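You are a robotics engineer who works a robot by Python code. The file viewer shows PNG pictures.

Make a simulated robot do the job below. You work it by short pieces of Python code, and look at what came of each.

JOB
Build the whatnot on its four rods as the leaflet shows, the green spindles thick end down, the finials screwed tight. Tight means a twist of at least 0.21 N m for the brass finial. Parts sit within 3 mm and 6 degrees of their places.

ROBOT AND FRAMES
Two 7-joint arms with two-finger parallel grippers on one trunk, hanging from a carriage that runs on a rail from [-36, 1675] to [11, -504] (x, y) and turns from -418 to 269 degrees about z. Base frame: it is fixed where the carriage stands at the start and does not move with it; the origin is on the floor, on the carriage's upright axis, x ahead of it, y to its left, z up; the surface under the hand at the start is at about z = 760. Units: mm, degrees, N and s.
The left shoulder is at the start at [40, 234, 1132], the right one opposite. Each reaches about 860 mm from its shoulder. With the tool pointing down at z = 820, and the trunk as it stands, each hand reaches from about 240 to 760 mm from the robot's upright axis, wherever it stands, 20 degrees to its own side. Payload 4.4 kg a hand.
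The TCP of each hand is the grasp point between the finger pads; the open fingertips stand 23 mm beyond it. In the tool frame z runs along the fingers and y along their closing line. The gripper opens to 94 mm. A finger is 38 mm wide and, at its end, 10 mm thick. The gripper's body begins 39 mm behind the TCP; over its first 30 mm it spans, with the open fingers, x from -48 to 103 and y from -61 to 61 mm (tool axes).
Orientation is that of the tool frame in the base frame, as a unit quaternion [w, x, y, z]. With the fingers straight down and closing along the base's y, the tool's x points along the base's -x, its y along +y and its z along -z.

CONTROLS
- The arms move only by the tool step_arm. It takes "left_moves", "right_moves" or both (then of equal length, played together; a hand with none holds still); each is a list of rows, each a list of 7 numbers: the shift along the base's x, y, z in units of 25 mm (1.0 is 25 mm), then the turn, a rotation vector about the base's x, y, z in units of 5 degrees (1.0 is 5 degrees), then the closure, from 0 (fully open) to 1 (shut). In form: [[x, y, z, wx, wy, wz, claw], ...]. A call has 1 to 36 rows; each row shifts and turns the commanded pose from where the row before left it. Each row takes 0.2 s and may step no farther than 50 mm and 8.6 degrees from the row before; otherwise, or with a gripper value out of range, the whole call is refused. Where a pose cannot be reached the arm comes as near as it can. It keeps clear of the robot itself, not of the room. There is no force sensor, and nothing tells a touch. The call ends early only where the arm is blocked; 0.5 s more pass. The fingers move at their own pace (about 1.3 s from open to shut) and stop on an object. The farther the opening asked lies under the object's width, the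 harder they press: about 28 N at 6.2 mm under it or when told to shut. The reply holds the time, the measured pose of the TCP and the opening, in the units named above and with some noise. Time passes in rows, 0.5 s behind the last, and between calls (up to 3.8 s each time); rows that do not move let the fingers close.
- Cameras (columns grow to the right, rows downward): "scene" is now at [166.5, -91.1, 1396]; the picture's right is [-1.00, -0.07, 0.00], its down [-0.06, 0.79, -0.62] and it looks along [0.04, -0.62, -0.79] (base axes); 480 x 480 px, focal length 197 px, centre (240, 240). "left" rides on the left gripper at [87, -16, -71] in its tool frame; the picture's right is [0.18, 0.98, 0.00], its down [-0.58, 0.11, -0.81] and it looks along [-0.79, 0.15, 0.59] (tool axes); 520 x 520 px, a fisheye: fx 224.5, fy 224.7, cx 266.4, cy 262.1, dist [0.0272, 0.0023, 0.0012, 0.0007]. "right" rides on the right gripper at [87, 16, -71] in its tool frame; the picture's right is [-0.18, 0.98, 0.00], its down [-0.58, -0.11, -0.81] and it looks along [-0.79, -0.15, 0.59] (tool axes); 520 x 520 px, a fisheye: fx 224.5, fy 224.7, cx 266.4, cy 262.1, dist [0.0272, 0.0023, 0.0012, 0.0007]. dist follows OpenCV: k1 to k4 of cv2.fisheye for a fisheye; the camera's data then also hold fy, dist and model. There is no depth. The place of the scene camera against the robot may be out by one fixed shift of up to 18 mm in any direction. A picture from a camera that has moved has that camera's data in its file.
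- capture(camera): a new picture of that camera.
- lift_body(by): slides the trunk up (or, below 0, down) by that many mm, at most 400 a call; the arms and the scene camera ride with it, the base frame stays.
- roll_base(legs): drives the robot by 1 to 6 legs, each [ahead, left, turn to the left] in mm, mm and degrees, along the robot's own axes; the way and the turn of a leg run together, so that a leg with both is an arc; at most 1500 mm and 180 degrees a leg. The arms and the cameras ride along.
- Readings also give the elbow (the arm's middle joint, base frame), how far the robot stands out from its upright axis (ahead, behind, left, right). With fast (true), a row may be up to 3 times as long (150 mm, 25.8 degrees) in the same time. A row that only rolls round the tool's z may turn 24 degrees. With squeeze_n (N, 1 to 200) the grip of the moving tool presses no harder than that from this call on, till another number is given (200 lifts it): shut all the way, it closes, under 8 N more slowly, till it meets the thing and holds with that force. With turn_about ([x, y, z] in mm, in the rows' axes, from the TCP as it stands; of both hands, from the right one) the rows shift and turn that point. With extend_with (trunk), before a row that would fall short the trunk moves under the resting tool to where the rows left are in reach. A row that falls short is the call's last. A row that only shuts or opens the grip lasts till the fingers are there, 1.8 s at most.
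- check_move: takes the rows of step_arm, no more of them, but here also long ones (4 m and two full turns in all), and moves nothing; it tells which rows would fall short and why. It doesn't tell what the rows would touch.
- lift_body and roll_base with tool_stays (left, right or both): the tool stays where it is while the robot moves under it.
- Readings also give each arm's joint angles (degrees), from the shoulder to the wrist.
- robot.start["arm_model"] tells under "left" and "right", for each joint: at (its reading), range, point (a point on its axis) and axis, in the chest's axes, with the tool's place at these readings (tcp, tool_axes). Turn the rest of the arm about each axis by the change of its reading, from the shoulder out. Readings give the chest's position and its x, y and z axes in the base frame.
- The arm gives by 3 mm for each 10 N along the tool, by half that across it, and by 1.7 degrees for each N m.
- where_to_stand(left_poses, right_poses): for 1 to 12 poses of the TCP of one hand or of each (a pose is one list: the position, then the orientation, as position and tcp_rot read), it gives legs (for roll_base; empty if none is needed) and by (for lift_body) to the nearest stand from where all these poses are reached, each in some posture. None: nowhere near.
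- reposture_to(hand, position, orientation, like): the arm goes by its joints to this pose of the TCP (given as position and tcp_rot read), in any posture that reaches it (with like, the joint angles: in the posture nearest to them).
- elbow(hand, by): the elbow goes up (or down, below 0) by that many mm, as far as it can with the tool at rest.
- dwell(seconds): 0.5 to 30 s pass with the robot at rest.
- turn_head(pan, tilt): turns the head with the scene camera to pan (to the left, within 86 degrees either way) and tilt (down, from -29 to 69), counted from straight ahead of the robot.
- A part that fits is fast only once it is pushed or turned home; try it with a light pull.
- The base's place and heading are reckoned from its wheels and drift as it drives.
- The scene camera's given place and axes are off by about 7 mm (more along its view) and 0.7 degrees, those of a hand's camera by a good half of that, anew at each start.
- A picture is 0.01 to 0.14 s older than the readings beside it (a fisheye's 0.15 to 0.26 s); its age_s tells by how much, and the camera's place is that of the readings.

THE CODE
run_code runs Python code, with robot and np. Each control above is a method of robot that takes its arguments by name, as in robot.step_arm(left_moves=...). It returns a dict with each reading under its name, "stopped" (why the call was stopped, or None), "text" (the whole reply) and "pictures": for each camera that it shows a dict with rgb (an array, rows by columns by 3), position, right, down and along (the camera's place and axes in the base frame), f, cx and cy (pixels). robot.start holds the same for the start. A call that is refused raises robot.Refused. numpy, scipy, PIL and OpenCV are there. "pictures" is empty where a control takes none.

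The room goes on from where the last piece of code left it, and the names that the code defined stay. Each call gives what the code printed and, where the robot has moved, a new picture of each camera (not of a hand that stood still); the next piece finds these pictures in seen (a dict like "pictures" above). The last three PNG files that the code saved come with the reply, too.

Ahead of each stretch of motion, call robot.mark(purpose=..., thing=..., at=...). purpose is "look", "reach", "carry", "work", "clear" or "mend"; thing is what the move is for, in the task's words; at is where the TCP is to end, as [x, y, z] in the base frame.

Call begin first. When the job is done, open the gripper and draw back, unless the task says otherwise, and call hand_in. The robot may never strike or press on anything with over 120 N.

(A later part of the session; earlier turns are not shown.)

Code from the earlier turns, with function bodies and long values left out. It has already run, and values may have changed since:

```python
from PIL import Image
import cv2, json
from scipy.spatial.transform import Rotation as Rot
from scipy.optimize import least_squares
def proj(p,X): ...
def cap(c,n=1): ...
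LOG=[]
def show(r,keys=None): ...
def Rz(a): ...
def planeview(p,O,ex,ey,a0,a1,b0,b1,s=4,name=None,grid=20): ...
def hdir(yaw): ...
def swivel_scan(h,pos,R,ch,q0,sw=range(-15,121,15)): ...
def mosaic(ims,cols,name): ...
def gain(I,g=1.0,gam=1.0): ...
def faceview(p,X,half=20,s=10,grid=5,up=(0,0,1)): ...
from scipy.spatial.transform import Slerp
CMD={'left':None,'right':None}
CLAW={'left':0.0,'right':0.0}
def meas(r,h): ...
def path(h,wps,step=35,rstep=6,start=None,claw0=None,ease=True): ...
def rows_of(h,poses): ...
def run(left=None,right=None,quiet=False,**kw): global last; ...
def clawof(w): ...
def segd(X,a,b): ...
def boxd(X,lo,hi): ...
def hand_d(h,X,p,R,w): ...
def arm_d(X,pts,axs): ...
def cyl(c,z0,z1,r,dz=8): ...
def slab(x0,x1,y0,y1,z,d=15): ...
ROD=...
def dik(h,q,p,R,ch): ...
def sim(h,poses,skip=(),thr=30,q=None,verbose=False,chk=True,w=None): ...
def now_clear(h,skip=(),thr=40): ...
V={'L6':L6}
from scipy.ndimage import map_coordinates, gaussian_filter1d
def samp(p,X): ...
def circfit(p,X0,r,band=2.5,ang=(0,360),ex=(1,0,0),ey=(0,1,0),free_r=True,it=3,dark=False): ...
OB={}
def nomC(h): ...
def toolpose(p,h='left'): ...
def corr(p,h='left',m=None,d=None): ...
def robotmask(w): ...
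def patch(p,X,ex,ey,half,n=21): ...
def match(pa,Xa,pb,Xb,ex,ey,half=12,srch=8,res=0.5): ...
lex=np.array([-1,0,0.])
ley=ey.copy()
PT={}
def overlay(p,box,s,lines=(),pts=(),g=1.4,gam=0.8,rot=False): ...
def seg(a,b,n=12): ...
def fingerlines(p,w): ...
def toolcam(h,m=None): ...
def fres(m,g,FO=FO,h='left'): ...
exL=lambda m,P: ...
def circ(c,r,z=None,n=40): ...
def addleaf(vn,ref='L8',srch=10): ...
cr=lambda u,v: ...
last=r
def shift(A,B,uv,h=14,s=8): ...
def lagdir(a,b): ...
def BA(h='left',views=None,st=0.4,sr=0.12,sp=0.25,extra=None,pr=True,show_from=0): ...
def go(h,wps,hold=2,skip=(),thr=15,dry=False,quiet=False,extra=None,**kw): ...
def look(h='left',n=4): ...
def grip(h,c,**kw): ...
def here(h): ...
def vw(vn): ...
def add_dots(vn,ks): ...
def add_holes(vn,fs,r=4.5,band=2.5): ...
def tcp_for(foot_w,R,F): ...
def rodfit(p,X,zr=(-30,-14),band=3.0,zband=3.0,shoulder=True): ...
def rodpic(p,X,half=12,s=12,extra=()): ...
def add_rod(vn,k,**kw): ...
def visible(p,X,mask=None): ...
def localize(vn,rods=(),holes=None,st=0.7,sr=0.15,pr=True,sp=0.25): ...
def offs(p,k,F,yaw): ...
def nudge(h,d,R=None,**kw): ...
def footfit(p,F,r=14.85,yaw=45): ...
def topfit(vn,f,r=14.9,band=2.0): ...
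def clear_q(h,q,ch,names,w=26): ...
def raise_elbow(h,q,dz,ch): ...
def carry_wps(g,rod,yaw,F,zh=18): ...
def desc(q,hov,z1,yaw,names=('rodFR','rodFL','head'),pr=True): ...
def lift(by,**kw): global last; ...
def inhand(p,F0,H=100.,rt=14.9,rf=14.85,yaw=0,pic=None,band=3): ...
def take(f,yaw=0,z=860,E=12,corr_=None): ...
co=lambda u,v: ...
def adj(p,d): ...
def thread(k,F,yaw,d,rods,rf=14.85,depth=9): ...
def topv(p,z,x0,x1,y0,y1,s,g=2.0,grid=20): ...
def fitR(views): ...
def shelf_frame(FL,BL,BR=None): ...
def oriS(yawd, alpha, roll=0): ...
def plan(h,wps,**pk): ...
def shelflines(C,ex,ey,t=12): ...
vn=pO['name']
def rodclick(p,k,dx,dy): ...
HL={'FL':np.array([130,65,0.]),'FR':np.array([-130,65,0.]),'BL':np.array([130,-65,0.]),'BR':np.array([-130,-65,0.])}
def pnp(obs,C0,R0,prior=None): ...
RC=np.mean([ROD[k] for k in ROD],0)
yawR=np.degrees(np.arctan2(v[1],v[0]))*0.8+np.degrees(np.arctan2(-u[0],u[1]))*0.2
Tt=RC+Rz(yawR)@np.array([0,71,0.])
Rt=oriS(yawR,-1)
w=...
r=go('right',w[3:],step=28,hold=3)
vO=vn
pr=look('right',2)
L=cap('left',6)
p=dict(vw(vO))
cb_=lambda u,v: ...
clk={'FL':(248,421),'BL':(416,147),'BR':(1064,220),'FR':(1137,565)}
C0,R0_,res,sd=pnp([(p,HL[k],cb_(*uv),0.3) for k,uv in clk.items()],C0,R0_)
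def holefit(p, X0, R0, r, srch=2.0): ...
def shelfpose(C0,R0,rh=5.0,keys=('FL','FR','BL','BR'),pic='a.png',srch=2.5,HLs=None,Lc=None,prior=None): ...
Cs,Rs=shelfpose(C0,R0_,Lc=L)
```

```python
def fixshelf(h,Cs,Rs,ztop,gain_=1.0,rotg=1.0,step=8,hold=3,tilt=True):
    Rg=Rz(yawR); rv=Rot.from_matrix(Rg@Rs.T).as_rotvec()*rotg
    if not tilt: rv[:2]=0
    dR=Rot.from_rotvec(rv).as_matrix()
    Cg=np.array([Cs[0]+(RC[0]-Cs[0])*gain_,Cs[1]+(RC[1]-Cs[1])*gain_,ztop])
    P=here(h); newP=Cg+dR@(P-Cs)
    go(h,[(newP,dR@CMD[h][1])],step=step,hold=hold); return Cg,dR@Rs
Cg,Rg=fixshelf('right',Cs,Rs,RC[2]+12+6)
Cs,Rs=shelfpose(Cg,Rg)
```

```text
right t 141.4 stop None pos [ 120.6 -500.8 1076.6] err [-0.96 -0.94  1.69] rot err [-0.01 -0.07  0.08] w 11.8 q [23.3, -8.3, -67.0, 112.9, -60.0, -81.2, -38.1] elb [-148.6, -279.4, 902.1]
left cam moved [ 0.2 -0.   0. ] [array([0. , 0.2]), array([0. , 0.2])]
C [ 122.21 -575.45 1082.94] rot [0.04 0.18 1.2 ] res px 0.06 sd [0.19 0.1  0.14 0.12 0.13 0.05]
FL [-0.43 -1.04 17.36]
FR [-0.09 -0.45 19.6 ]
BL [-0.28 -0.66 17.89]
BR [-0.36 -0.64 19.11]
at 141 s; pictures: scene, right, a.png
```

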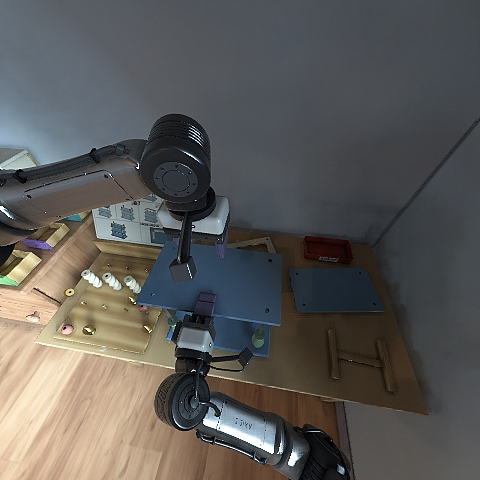

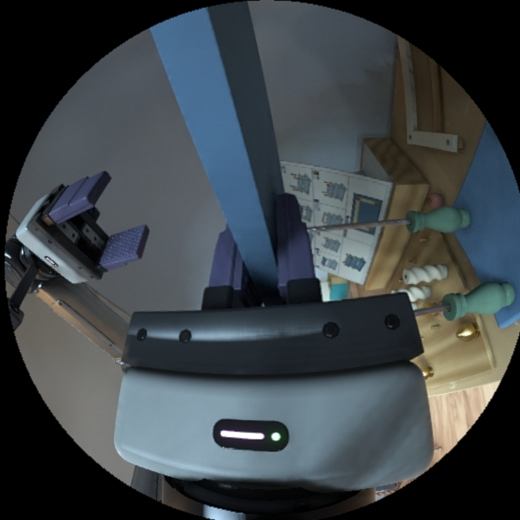

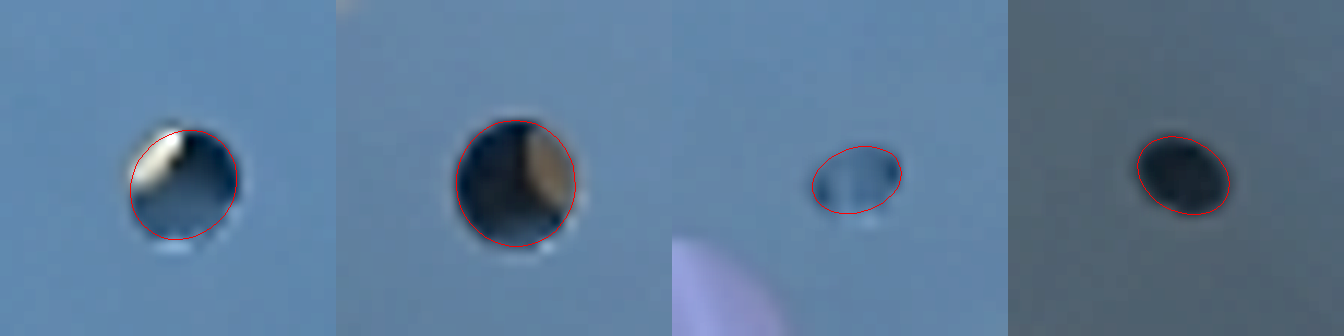

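```python
Cg,Rg=fixshelf('right',Cs,Rs,RC[2]+6,step=4,tilt=False)
Cs,Rs=shelfpose(Cg,Rg)
```

```text
right t 143.1 stop None pos [ 121.5 -499.1 1063.3] err [-0.27  0.06  0.87] rot err [-0.01 -0.07  0.03] w 11.8 q [22.4, -7.5, -67.5, 111.9, -60.9, -80.3, -36.2] elb [-154.9, -274.1, 898.1]
left cam moved [ 0.2 -0.   0. ] [array([0. , 0.4]), array([0. , 0.2])]
C [ 122.45 -574.52 1069.57] rot [-0.    0.21  1.22] res px 0.25 sd [0.19 0.1  0.16 0.12 0.14 0.05]
FL [-0.2  -0.08  3.88]
FR [0.14 0.45 6.26]
BL [-0.02  0.3   4.49]
BR [-0.1   0.25  5.85]
at 143 s; pictures: scene, right, a.png
```

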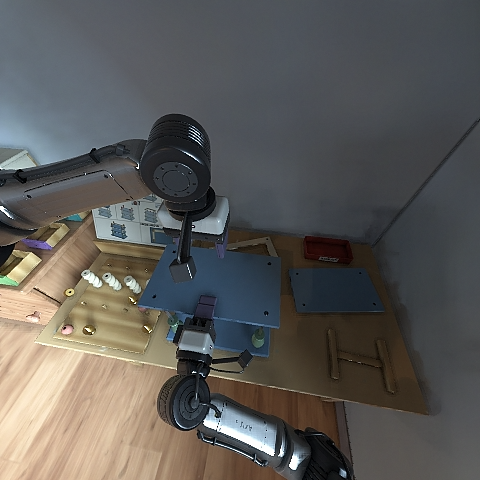

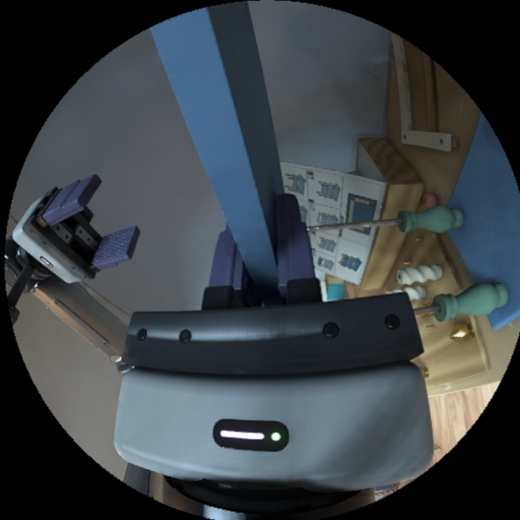

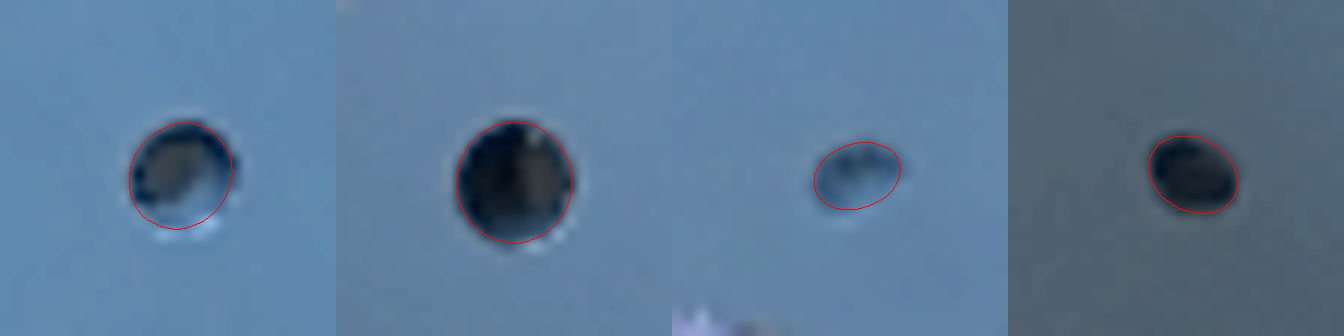

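```python
go('right',[(here('right')+[0,0,-157],None)],dry=True)
r=nudge('right',[0,-0.2,-20],step=8,hold=0)
r=nudge('right',[0,0,-128],step=16)
L=cap('left',6); p=dict(vw(vO)); p['rgb']=L['rgb']; Cg=Cs+[0,0,-148]
pr=look('right',4)
overlay(p,(100,0,420,200),4,shelflines(Cg,Rs[:,0],Rs[:,1])+[circ(Cg+Rs@HL[k],5) for k in HL],rot=True).save('b.png')
overlay(pr,(200,0,520,330),3.2,[seg(Cg+Rs@np.array([160,90,z]),Cg+Rs@np.array([-160,90,z]),40) for z in (0,-12)]+[circ(ROD[k],15,900) for k in ROD],g=2.0,gam=0.7).transpose(Image.ROTATE_270).save('a.png')
```

```text
rows 8 ik err 0.0 q end [ 17.  -2. -72.  93. -71. -73. -11.] elbow [-193. -240.  879.] close: []
every row is in reach
right t 144.1 stop None pos [ 121.1 -498.9 1058.4] err [-0.67  0.46 15.97] rot err [-1.47 -0.17 -0.05] w 11.8 q [21.9, -6.9, -68.2, 111.1, -62.8, -79.2, -34.3] elb [-159.6, -270.3, 896.1]
right t 145.1 stop stopped in row 3 (right hand): the arm was blocked; the commanded pose is now the measured one pos [ 122.  -497.  1053.3] err [  0.23   2.36 138.87] rot err [-1.95 -0.17 -0.05] w 11.8 q [21.5, -6.7, -68.2, 110.7, -63.7, -78.4, -33.6] elb [-162.4, -269.0, 893.1]
STOPPED time_s: 145.1
left_position: [125.6, -561.6, 1227.9]
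left_tcp_rot: [0.03, 0.708, 0.705, -0.033]
left_gripper_width: 58.5
left_joint angles: [103.1, 35.3, -80.4, 108.1, 100.8, -101.3, 74.6]
left_elbow: [424.7, -442.7, 1311.5]
right_position: [122.0, -497.0, 1053.3]
right_tcp_rot: [-0.008, 0.008, -0.695, 0.719]
right_gripper_width: 11.8
right_joint angles: [21.5, -6.7, -68.2, 110.7, -63.7, -78.4, -33.6]
right_elbow: [-162.4, -269.0, 893.1]
right joints allow a turn about the tool's z of: [30.0, -170.0]
trunk travel left (down, up): [-371.0, 399.0]
robot x, y, heading: [0.8, -84.9, -90.3]
stands out: [520.0, 94.0, 495.0, 298.0]
chest position: [1.3, -84.6, 1232.2]
chest axes: [[-0.0077, -1.0, -0.0001], [1.0, -0.0077, -0.0002], [0.0002, -0.0001, 1.0]]
head pan, tilt: [10.0, 50.1]
stopped in row 3 (right hand): the arm was blocked; the commanded pose is now the measured one
R46 P [ 120.8  -497.12 1054.16] P-cmd [ -0.97   2.24 139.74] rot [-1.98 -0.35  0.01]
at 145 s; pictures: scene, right, b.png, a.png
```

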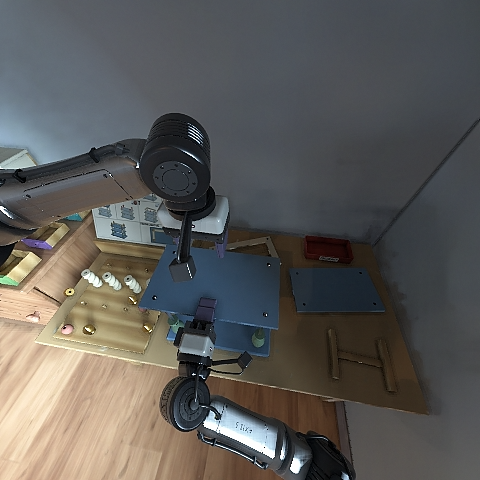

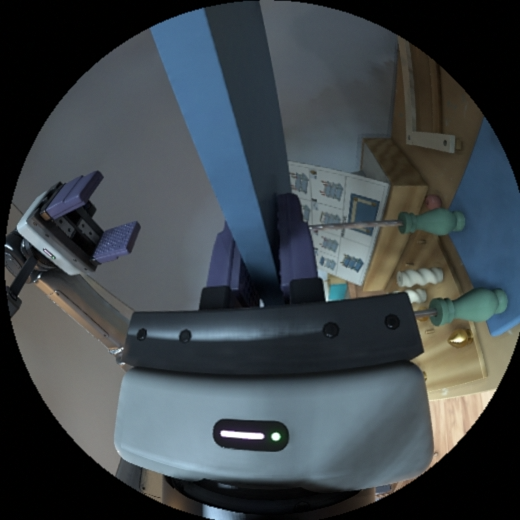

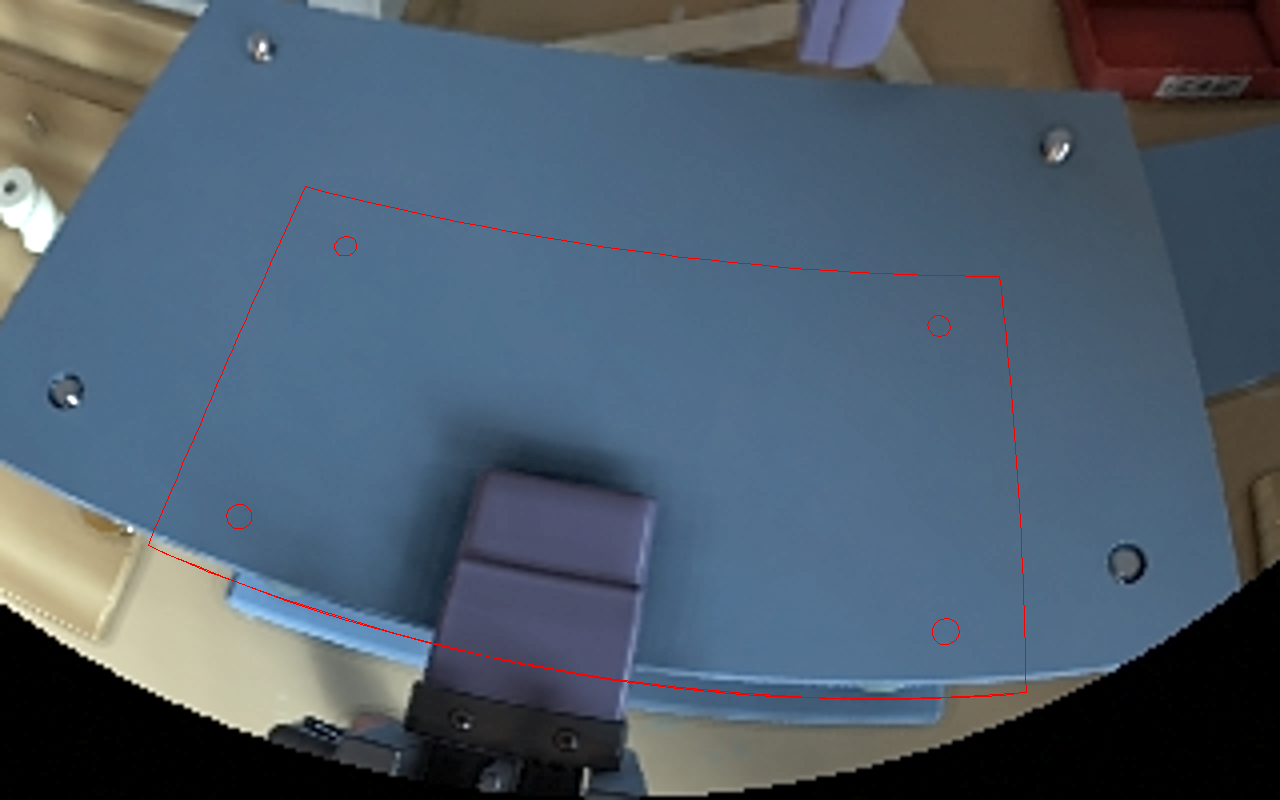

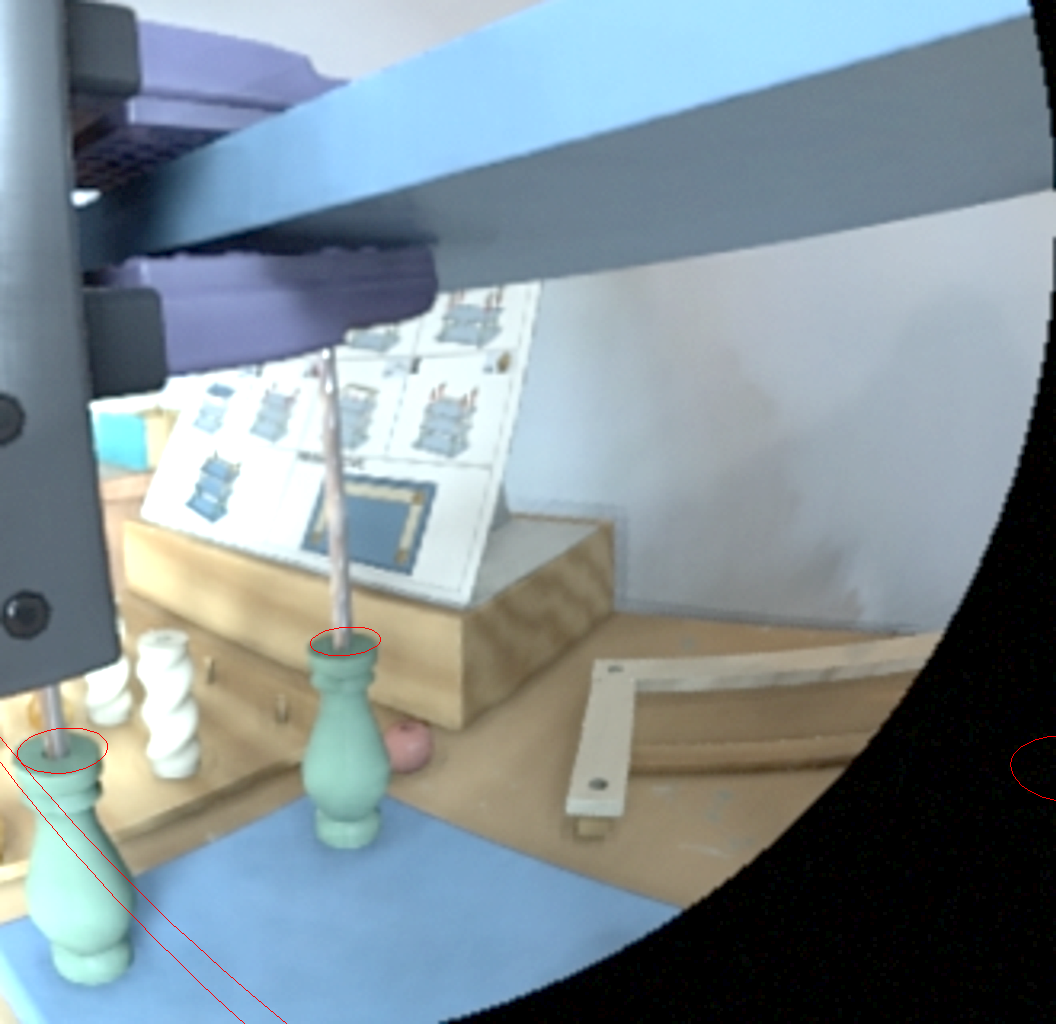

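```python
CMD['right']=(meas(last,'right')[0],meas(last,'right')[1])
Cs2,Rs2=shelfpose(Cs+[0,0,-5],Rs,Lc=L,srch=3)
mosaic([overlay(p,(u-14,v-14,u+14,v+14),12,[circ(ROD[k],2.8)],g=1.8) for k in HL for u,v in [proj(p,ROD[k])]],4,'b.png')
for r_ in LOG[-4:]: print(r_['time_s'],r_['right_position'],r_['right_tcp_rot'],r_['right_joint angles'],r_['right_gripper_width'],r_['chest position'])
ims=[]
for v_,k in (('L16','BL'),('L23','BR'),('L28','FR'),('L37','FL')):
    q=vw(v_); X=ROD[k]; a=X-q['position']; a[2]=0; a/=np.linalg.norm(a); r_=np.cross(a,[0,0,1])
    ims.append(gain(planeview(q,X,r_,[0,0,1],-8,8,-28,6,22,grid=2),1.5,.75))
mosaic(ims,4,'c.png')
```

```text
left cam moved [ 0.2 -0.1  0.1] [array([0.2, 0.2]), array([0.2, 0.2])]
C [ 123.53 -573.89 1063.21] rot [2.6  0.43 1.26] res px 0.19 sd [0.19 0.1  0.16 0.12 0.15 0.05]
FL [0.83 0.6  0.04]
FR [1.18 0.89 3.27]
BL [ 1.09  1.12 -5.24]
BR [ 1.02  0.83 -3.03]
141.4 [120.6, -500.8, 1076.6] [-0.008, 0.009, -0.707, 0.707] [23.3, -8.3, -67.0, 112.9, -60.0, -81.2, -38.1] 11.8 [0.8, -82.8, 1233.0]
143.1 [121.5, -499.1, 1063.3] [-0.008, 0.009, -0.707, 0.707] [22.4, -7.5, -67.5, 111.9, -60.9, -80.3, -36.2] 11.8 [0.8, -82.8, 1233.0]
144.1 [121.1, -498.9, 1058.4] [-0.008, 0.008, -0.698, 0.716] [21.9, -6.9, -68.2, 111.1, -62.8, -79.2, -34.3] 11.8 [0.4, -84.9, 1233.5]
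145.1 [122.0, -497.0, 1053.3] [-0.008, 0.008, -0.695, 0.719] [21.5, -6.7, -68.2, 110.7, -63.7, -78.4, -33.6] 11.8 [1.3, -84.6, 1232.2]
at 145 s; pictures: a.png, b.png, c.png
```

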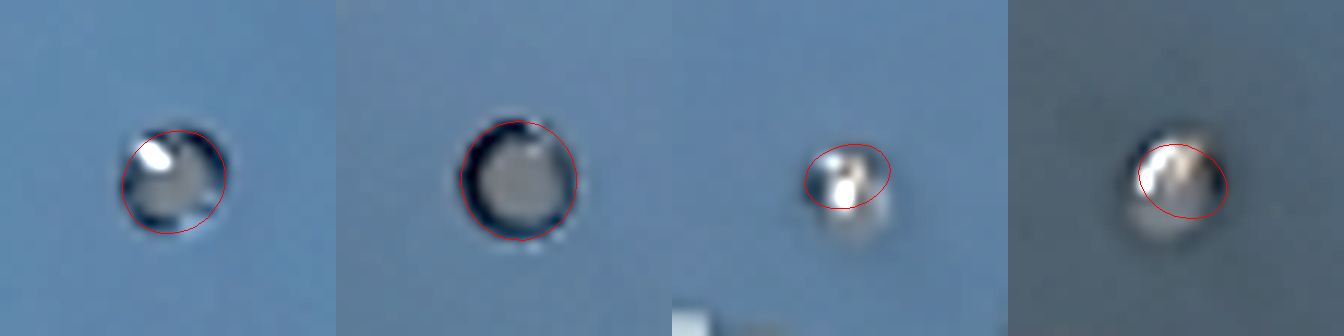

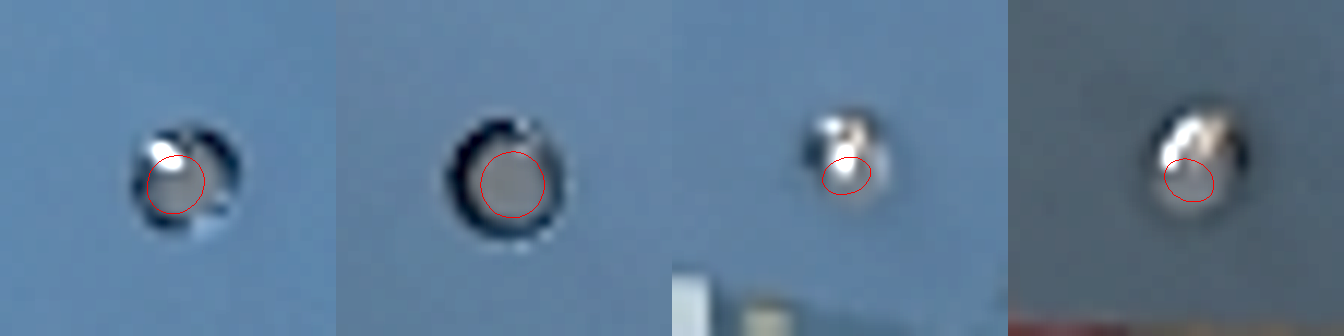

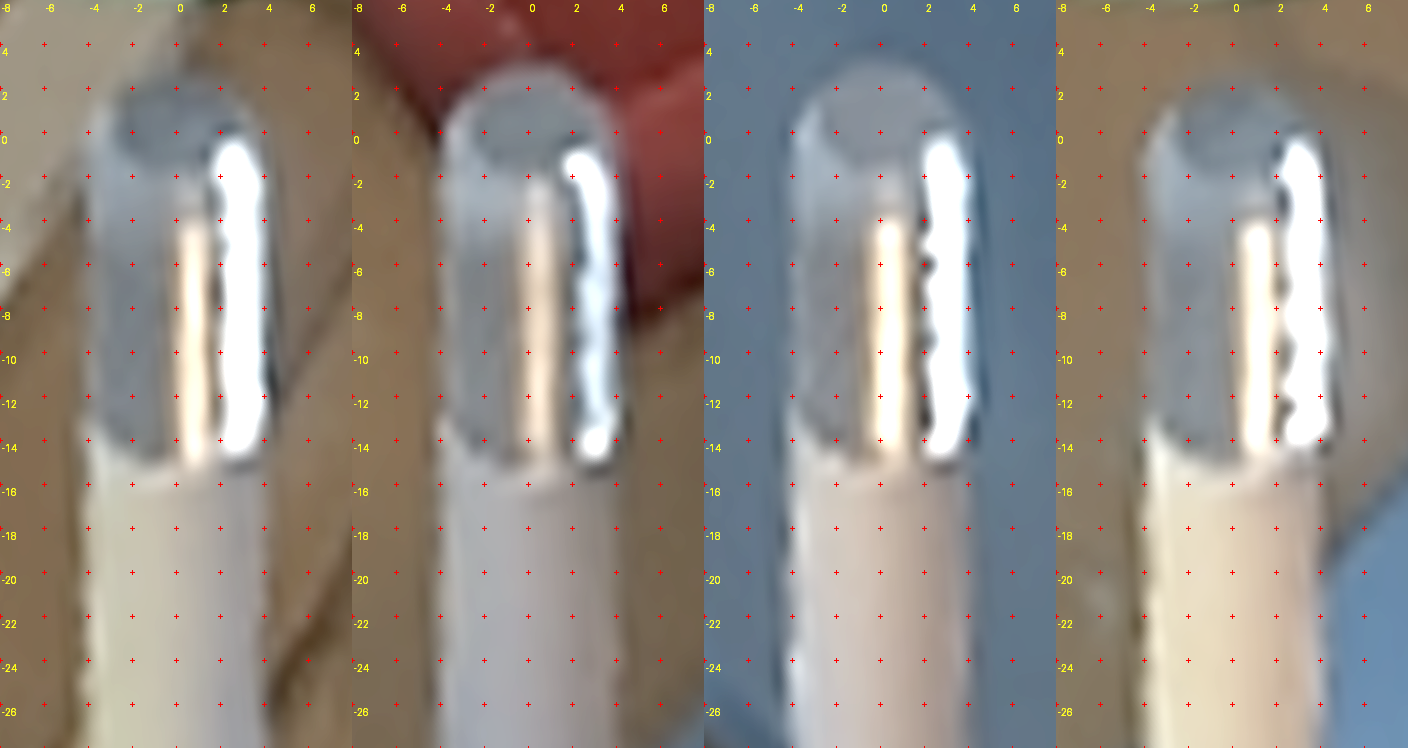

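```python
pr=vw('R46')
def cr270(box,s):
    x0,y0,x1,y1=box
    return lambda u,v:[x0+v/s-0.5,y1-u/s-0.5]
cq=cr270((200,0,520,330),3.2)
for f,uv in {'rh1':(598,784),'rh2':(614,668)}.items(): print(f,proj(pr,PT[f])-cq(*uv)); OB[('R46',f)]=np.array(cq(*uv))
PT['gtBL']=np.r_[ROD['BL'][:2],900]; PT['gtFL']=np.r_[ROD['FL'][:2],900]
for f,uv in {'gtBL':(343,645),'gtFL':(58,751)}.items(): print(f,proj(pr,PT[f])-cq(*uv)); OB[('R46',f)]=np.array(cq(*uv))
for k in range(3):
    X,rr,e=circfit(pr,PT['dot%d'%k],5.7,band=4,ex=lex,ey=ley); print(k,X-PT['dot%d'%k],rr,e)
p2,_=localize('R46',holes=[],st=5,sr=1,sp=0.5); print(p2['P'],np.degrees(Rot.from_matrix(p2['R']@oriS(yawR,0).T).as_rotvec()))
tcR=toolcam('right')
def inhand_shelf(rgb,dz,pitch,roll,name,ins=18):
    q=dict(tcR); q['rgb']=rgb; Rr=Rot.from_euler('xz',[pitch,roll],degrees=True).as_matrix()
    E_=lambda y,z:seg([-160,y,z],[160,y,z],60)@Rr.T+[0,dz,0]
    return overlay(q,(140,0,340,320),3.2,[E_(-6,-ins),E_(6,-ins),E_(6,180-ins)],g=1.8,gam=0.7)
Rn_=cap('right',4)
mosaic([inhand_shelf(V['R45']['rgb'],0,0,0,''),inhand_shelf(Rn_['rgb'],0,-4,0,'')],2,'a.png')
```

```text
rh1 [-2.01 -0.34]
rh2 [-1.32 -0.31]
gtBL [-1.29 -0.82]
gtFL [-0.45 -1.45]
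0 [-2.49  1.25 -2.2 ] 6.223906150491352 0.7348620302338074
1 [-3.95 -0.86  1.52] 9.54730627951237 0.6023615660942567
2 [ 1.99  2.45 -4.31] 9.030073382457728 0.41158406621590293
R46 d [-0.08 -1.11  0.11 -0.37 -0.02  0.14] {'rh1': [-0.3, 0.2], 'rh2': [0.3, -0.1], 'gtBL': [-0.1, -0.1], 'gtFL': [0.1, 0.0]}
[ 120.72 -498.23 1054.27] [-2.33 -0.22  0.24]
at 145 s; pictures: a.png
```

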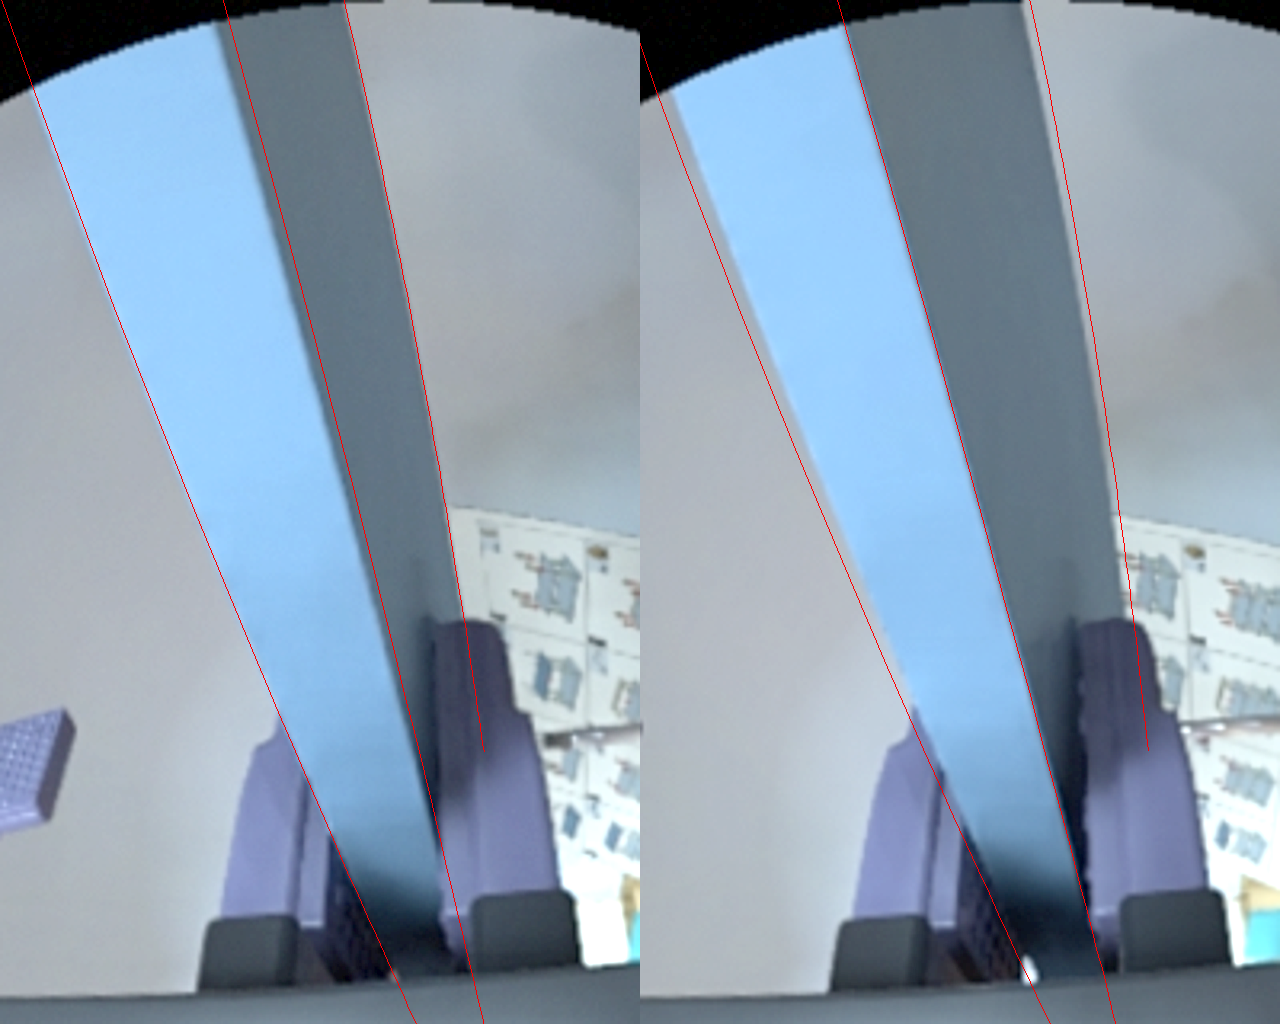

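```python
r=robot.dwell(seconds=0.6); last=r; LOG.append(r); show(r,['right_p','right_t','right_g','right_j'])
L=cap('left',6); p=dict(vw(vO)); p['rgb']=L['rgb']; pr=look('right',4)
Cs2,Rs2=shelfpose(Cs2,Rs2,Lc=L,srch=3)
overlay(p,(60,0,480,240),3.3,shelflines(Cs2,Rs2[:,0],Rs2[:,1])+fingerlines(pr,12),rot=True).save('b.png')
mosaic([inhand_shelf(V['R45']['rgb'],0,0,0,''),inhand_shelf(pr['rgb'],0,0,0,'')],2,'c.png')
```

```text
stopped: None
  right_position [120.8, -498.4, 1055.7]
  right_tcp_rot [-0.009, 0.008, -0.697, 0.717]
  right_gripper_width 11.8
  right_joint angles [21.4, -6.8, -68.1, 110.9, -63.4, -78.5, -33.8]
R47 P [ 119.69 -496.84 1055.79] P-cmd [-2.31  0.16  2.49] rot [ 0.3  -0.18  0.06]
left cam moved [ 0.1 -0.5  0.2] [array([0., 0.]), array([0., 0.])]
C [ 123.88 -573.63 1062.04] rot [-1.02 -0.3   1.37] res px 0.53 sd [0.19 0.11 0.16 0.13 0.15 0.05]
FL [ 1.04  1.16 -3.7 ]
FR [ 1.4   0.95 -3.56]
BL [ 1.58  1.57 -0.76]
BR [ 1.52  0.79 -1.64]
at 146 s; pictures: scene, a.png, b.png, c.png
```

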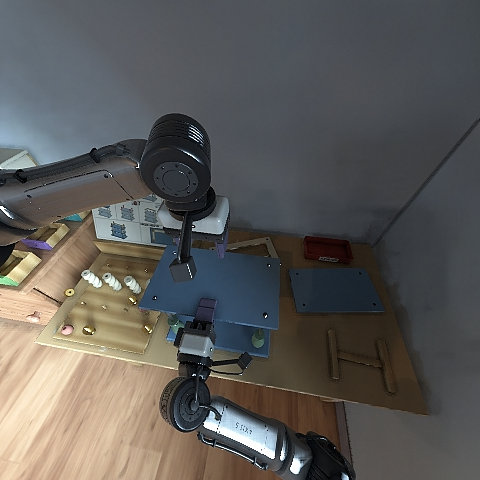

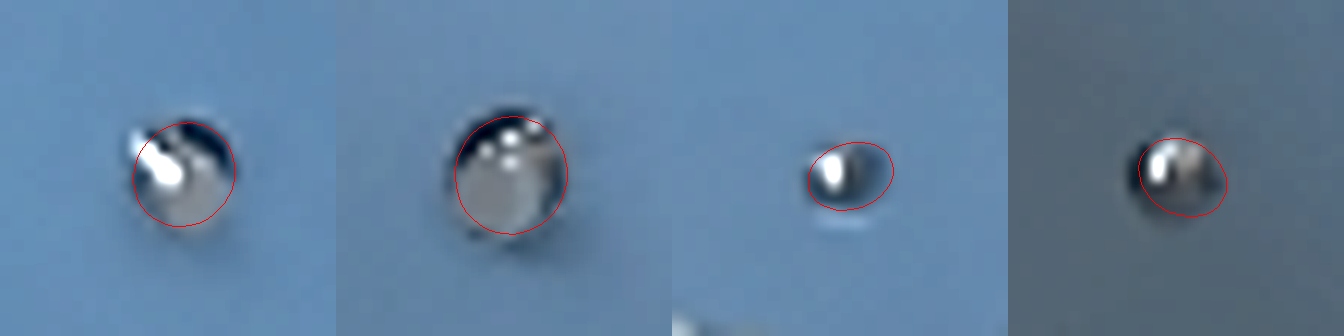

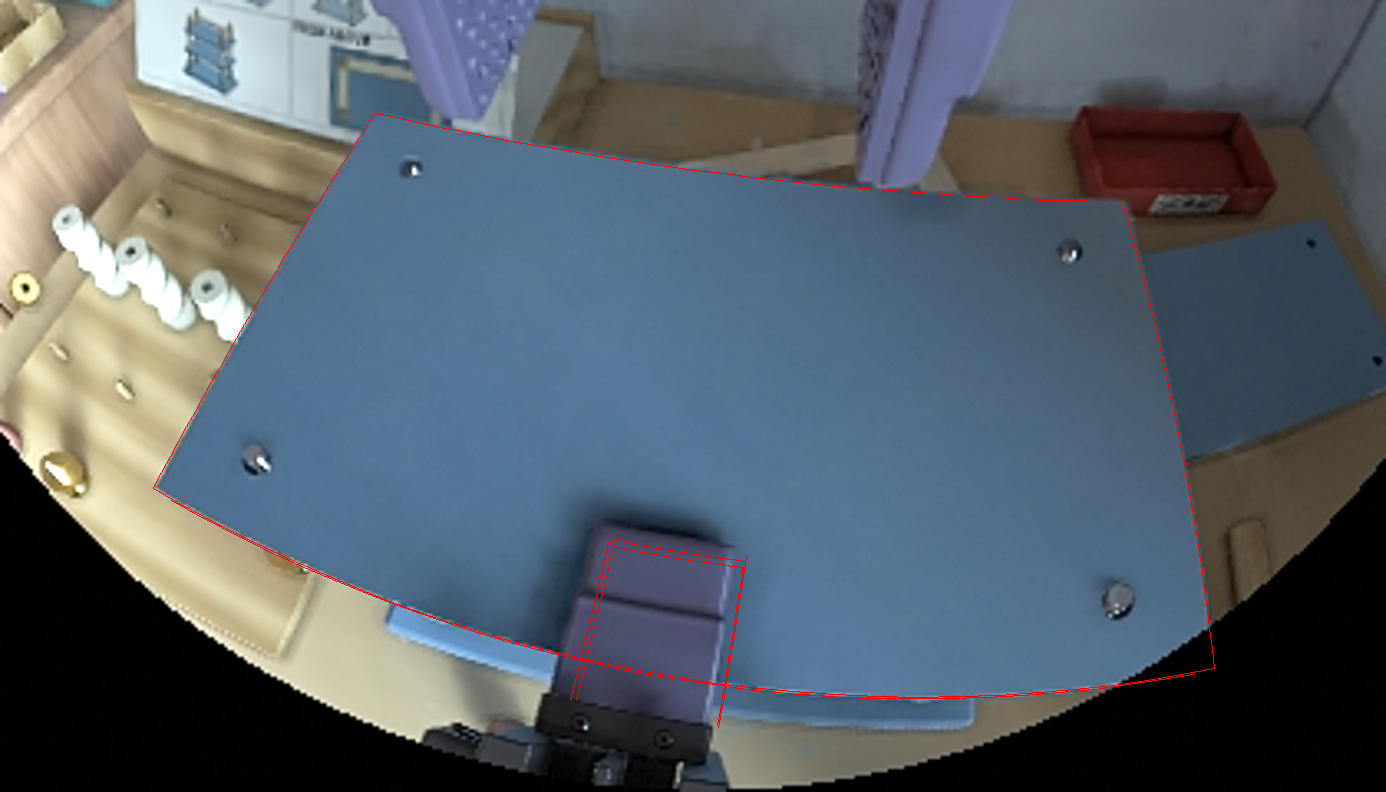

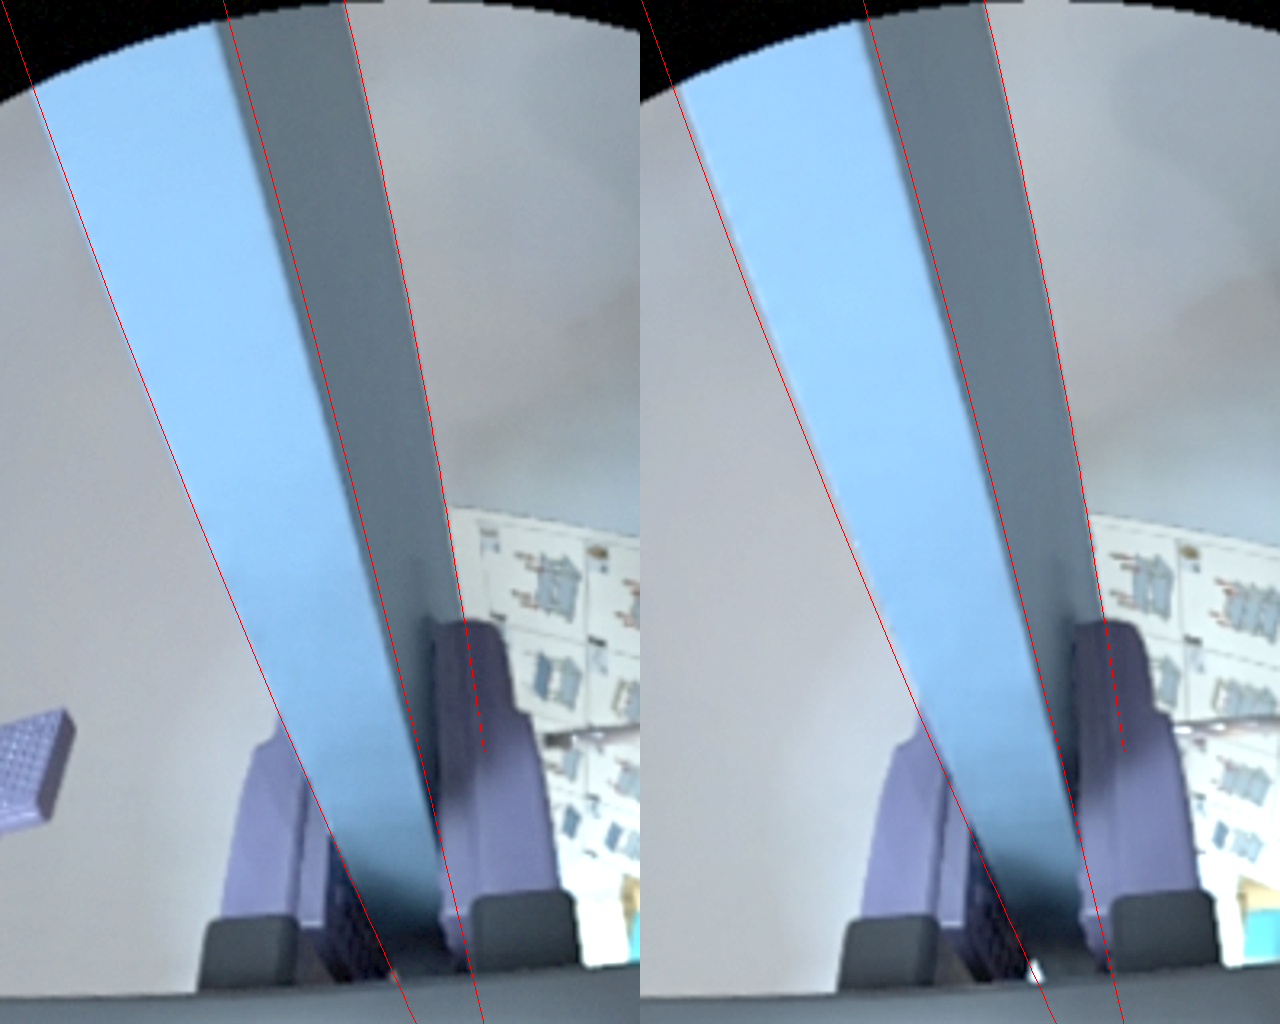

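```python
def edgefit(C0,R0,L,hx=160,hy=90,srch=4,pr_=True,mask=None):
    p=dict(vw(vO)); p['rgb']=L['rgb']
    E_=[(np.array([x,-hy,0.]),np.array([0,-1,0.])) for x in np.arange(-150,151,8)]+[(np.array([x,hy,0.]),np.array([0,1,0.])) for x in np.arange(-150,151,8) if abs(x)>40]+[(np.array([s*hx,y,0.]),np.array([s,0,0.])) for s in(-1,1) for y in np.arange(-80,81,6)]
    t=np.arange(-srch,srch+.01,0.1)
    for it in range(2):
        A=[];B=[];N=[]
        for X,n in E_:
            Xw=C0+R0@X; nw=R0@n
            if not(visible(p,Xw+6*nw) and visible(p,Xw-6*nw)): continue
            tw=np.cross(nw,R0[:,2]); I=samp(p,Xw+t[None,:,None]*nw+np.linspace(-3,3,5)[:,None,None]*tw).mean(0)
            g=np.linalg.norm(gaussian_filter1d(I,3,axis=0,order=1,mode='nearest'),axis=-1); j=g.argmax()
            if 0<j<len(t)-1:
                uv=proj(p,Xw+t[j]*nw); tt=proj(p,Xw+tw)-proj(p,Xw); tt/=np.linalg.norm(tt); A.append(X);B.append(uv);N.append([-tt[1],tt[0]])
        A=np.array(A);B=np.array(B);N=np.array(N)
        s=least_squares(lambda x:((proj(p,C0+x[:3]+A@(Rot.from_rotvec(np.radians(x[3:])).as_matrix()@R0).T)-B)*N).sum(1),np.zeros(6),loss='cauchy',f_scale=0.3)
        C0=C0+s.x[:3]; R0=Rot.from_rotvec(np.radians(s.x[3:])).as_matrix()@R0
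    if pr_: print('edges C',C0,'off',C0-RC,'rot',np.degrees(Rot.from_matrix(R0).as_rotvec()),'n',len(A),'med res',np.median(np.abs(s.fun)).round(2))
    return C0,R0
Ce,Re=edgefit(Cs2,Rs2,L)
Rlev=oriS(yawR,0)
r=run(right=path('right',[(np.array([121.7,-499.1,1054.5]),Rlev)],step=2,rstep=0.7)+[(np.array([121.7,-499.1,1054.5]),Rlev,1.0)]*2)
L=cap('left',6); Ce,Re=edgefit(Ce,Rz(yawR),L)
p=dict(vw(vO)); p['rgb']=L['rgb']
mosaic([overlay(p,(u-14,v-14,u+14,v+14),12,[(Ce+Re@HL[k])+(circ([0,0,0],5)@Re.T),circ(ROD[k],2.8)],g=1.8) for k in HL for u,v in [proj(p,Ce+Re@HL[k])]],4,'a.png')
```

```text
edges C [ 124.02 -573.52 1062.54] off [ 1.53  1.23 -1.91] rot [-1.63  0.04  1.12] n 98 med res 0.09
right t 146.9 stop None pos [ 121.5 -498.8 1056.1] err [-0.2  0.3  1.6] rot err [-0.49 -0.01  0.2 ] w 11.8 q [21.3, -7.3, -67.5, 111.2, -62.2, -79.0, -35.0] elb [-158.9, -270.1, 895.1]
edges C [ 124.38 -575.01 1062.67] off [ 1.88 -0.25 -1.78] rot [-0.34  0.02  1.18] n 98 med res 0.08
at 147 s; pictures: scene, a.png
```

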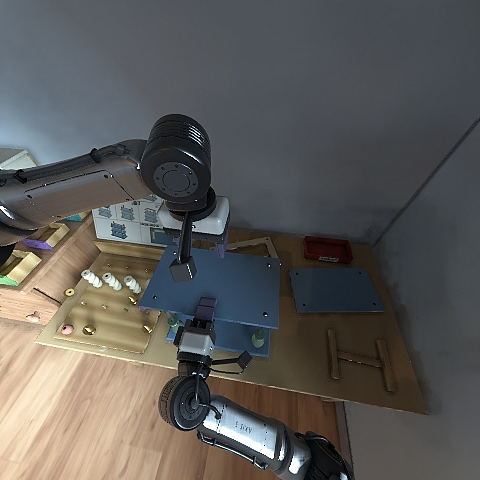

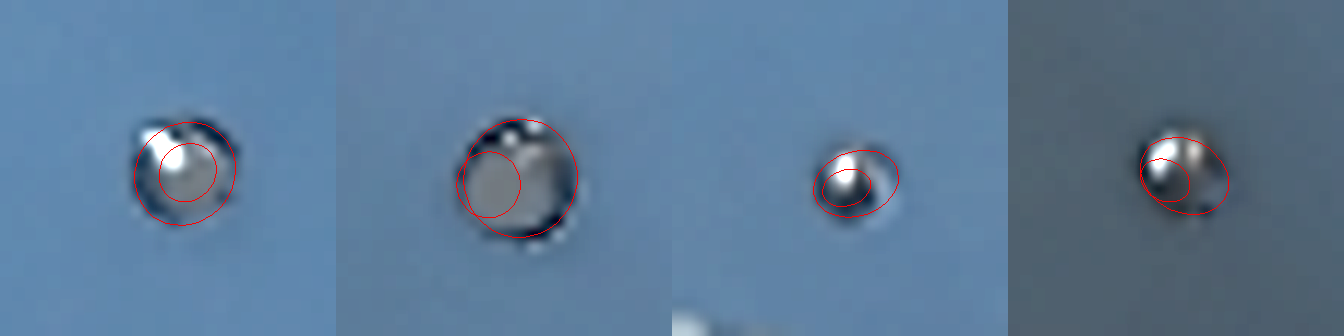

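```python
def holepics(L,Ce,Re,name='a.png'):
    p=dict(vw(vO)); p['rgb']=L['rgb']
    mosaic([overlay(p,(u-14,v-14,u+14,v+14),12,[(Ce+Re@HL[k])+(circ([0,0,0],5)@Re.T),circ(ROD[k],2.8)],g=1.8) for k in HL for u,v in [proj(p,Ce+Re@HL[k])]],4,name)
def rstep(d,n=2,hold=1,R=None):
    p0,R0=CMD['right']; d=np.array(d,float); R=R0 if R is None else R
    sl=Slerp([0,1],Rot.from_matrix([R0,R]))
    return run(right=[(p0+d*(i+1)/n,sl((i+1)/n).as_matrix(),CLAW['right']) for i in range(n)]+[(p0+d,R,CLAW['right'])]*hold)
r=rstep([-1.5,0,-1.5],n=2,hold=2)
L=cap('left',6); Ce,Re=edgefit(Ce,Re,L); holepics(L,Ce,Re)
```

```text
right t 147.8 stop None pos [ 120.  -499.7 1052.7] err [-0.2 -0.6 -0.3] rot err [-0.49 -0.01  0.2 ] w 11.8 q [21.3, -6.9, -67.5, 111.2, -62.1, -78.8, -34.7] elb [-161.4, -265.8, 893.4]
edges C [ 123.13 -575.79 1060.68] off [ 0.63 -1.03 -3.77] rot [-0.43  0.02  1.18] n 99 med res 0.09
at 148 s; pictures: scene, a.png
```

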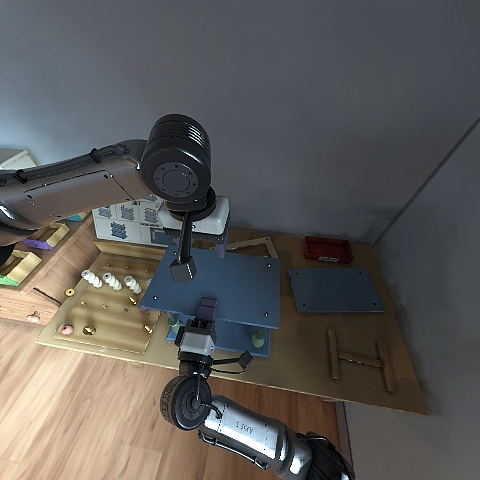

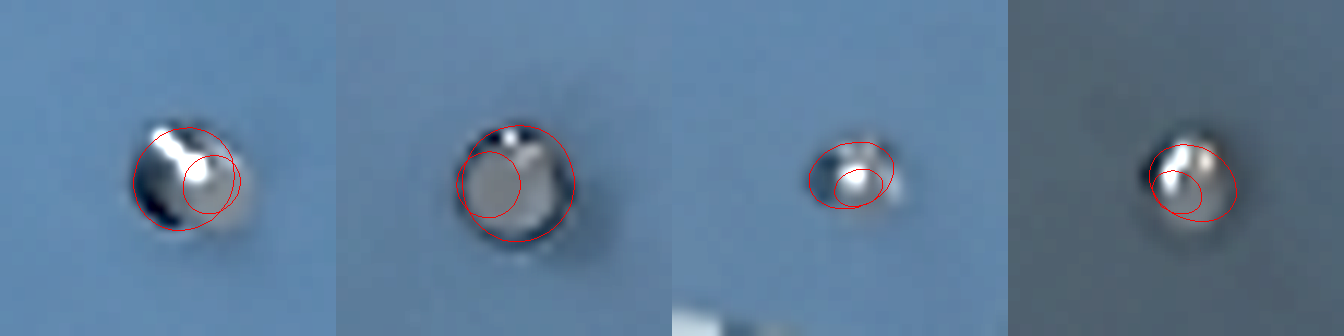

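```python
def zerr(h='right'): return meas(last,h)[0][2]-CMD[h][0][2]
Rl=Rot.from_euler('x',0.35,degrees=True).as_matrix()@CMD['right'][1]
for dz,R in ((-4,Rl),(-5,None),(-6,None)):
    r=rstep([0,0.1,dz],n=2,hold=0,R=R)
    if zerr()>2.5: print('lagging'); break
r=rstep([0,0,0],n=1,hold=0)
L=cap('left',6); Ce,Re=edgefit(Ce+[0,0,meas(last,'right')[0][2]-1052.7],Rz(yawR),L); holepics(L,Ce,Re)
```

```text
right t 148.6 stop None pos [ 119.4 -499.4 1050. ] err [-0.8 -0.4  1. ] rot err [-0.35 -0.08  0.12] w 11.8 q [21.0, -6.9, -67.5, 111.0, -62.1, -78.7, -34.4] elb [-162.4, -267.0, 896.1]
right t 149.4 stop None pos [ 121.8 -498.9 1045.6] err [1.6 0.  1.6] rot err [-0.35 -0.16  0.04] w 11.8 q [20.7, -6.6, -67.6, 110.4, -62.4, -78.4, -33.6] elb [-161.2, -260.1, 892.8]
right t 150.1 stop None pos [ 120.3 -497.2 1039.6] err [0.1 1.6 1.6] rot err [-0.35 -0.16  0.36] w 11.8 q [20.3, -6.1, -67.9, 110.3, -62.8, -78.1, -32.9] elb [-170.8, -261.0, 893.1]
right t 150.4 stop None pos [ 120.3 -497.2 1039.6] err [0.1 1.6 1.6] rot err [-0.35 -0.16  0.36] w 11.8 q [20.3, -6.1, -67.9, 110.3, -62.8, -78.1, -32.9] elb [-166.9, -262.0, 889.5]
edges C [ 122.33 -574.37 1046.16] off [ -0.16   0.38 -18.29] rot [ 0.01 -0.11  1.24] n 108 med res 0.12
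at 150 s; pictures: scene, right, a.png
```

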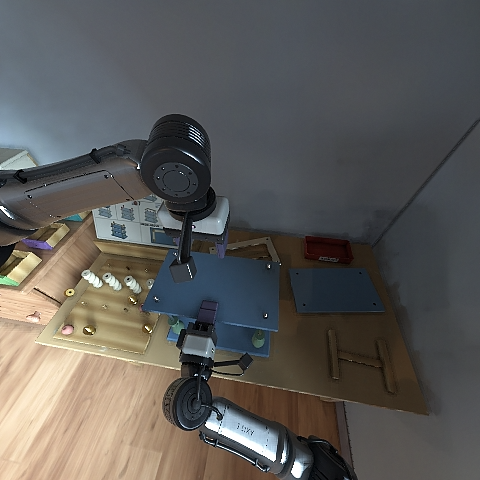

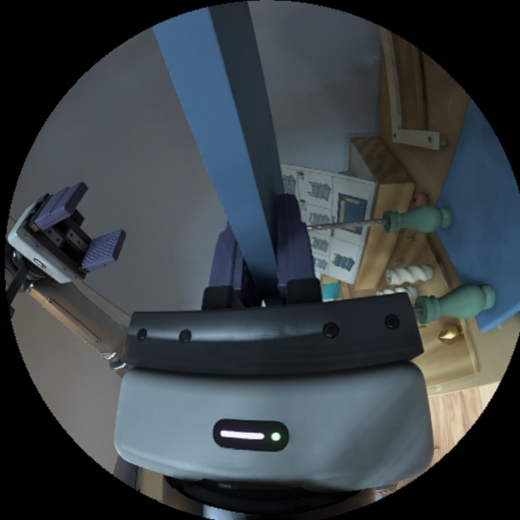

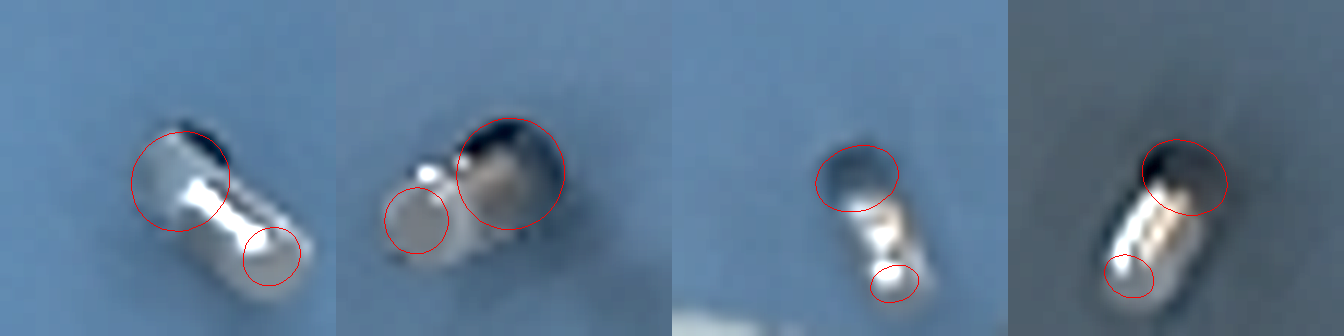

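```python
z_top=Ce[2]; ok=True
steps=[([0.5,-0.8,-10],2),([0,0,-12],2)]+[([0,0,-14],2)]*7
for d,n in steps:
    p0,R0=CMD['right']; d=np.array(d,float)
    r=run(right=[(p0+d*(i+1)/n,R0,1.0) for i in range(n)],quiet=True); z_top+=d[2]
    e=meas(r,'right')[0]-CMD['right'][0]; print(round(z_top,1),e,np.degrees(Rot.from_matrix(meas(r,'right')[1]@R0.T).as_rotvec()))
    if e[2]>3.5 or r['stopped']: ok=False; break
L=cap('left',6); Ce,Re=edgefit(np.r_[Ce[:2],z_top+1],Re,L,srch=5)
p=dict(vw(vO)); p['rgb']=L['rgb']; pr=look('right',4)
overlay(p,(100,0,420,200),4,shelflines(Ce,Re[:,0],Re[:,1])+[circ(ROD[k],3) for k in HL],rot=True).save('b.png')
overlay(pr,(200,0,520,330),3.2,[circ(ROD[k],15,900) for k in ROD],g=2.0,gam=0.7).transpose(Image.ROTATE_270).save('a.png')
```

```text
1036.2 [0.9 0.5 0.6] [-0.35 -0.08  0.28]
1024.2 [-0.3  0.6  0.9] [-0.35 -0.16  0.36]
1010.2 [0.8 0.3 0.4] [-0.43 -0.08  0.12]
996.2 [-0.9  0.4  0.9] [-0.43 -0.08  0.12]
982.2 [ 0.6 -0.3  2. ] [-0.43 -0.08  0.12]
968.2 [-0.1  1.5  1.3] [-0.35 -0.24  0.28]
954.2 [0.1 0.3 0.6] [-0.35 -0.16  0.2 ]
940.2 [0.3 0.6 0.7] [-0.19  0.    0.04]
926.2 [-0.2 -0.2  1.6] [-0.19  0.    0.04]
edges C [ 122.94 -575.9   931.59] off [   0.44   -1.15 -132.86] rot [0.04 0.01 1.15] n 116 med res 0.11
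R48 P [ 120.31 -499.28  920.58] P-cmd [-0.39  0.32  2.58] rot [-0.3  -0.22  0.19]
at 157 s; pictures: scene, right, b.png, a.png
```

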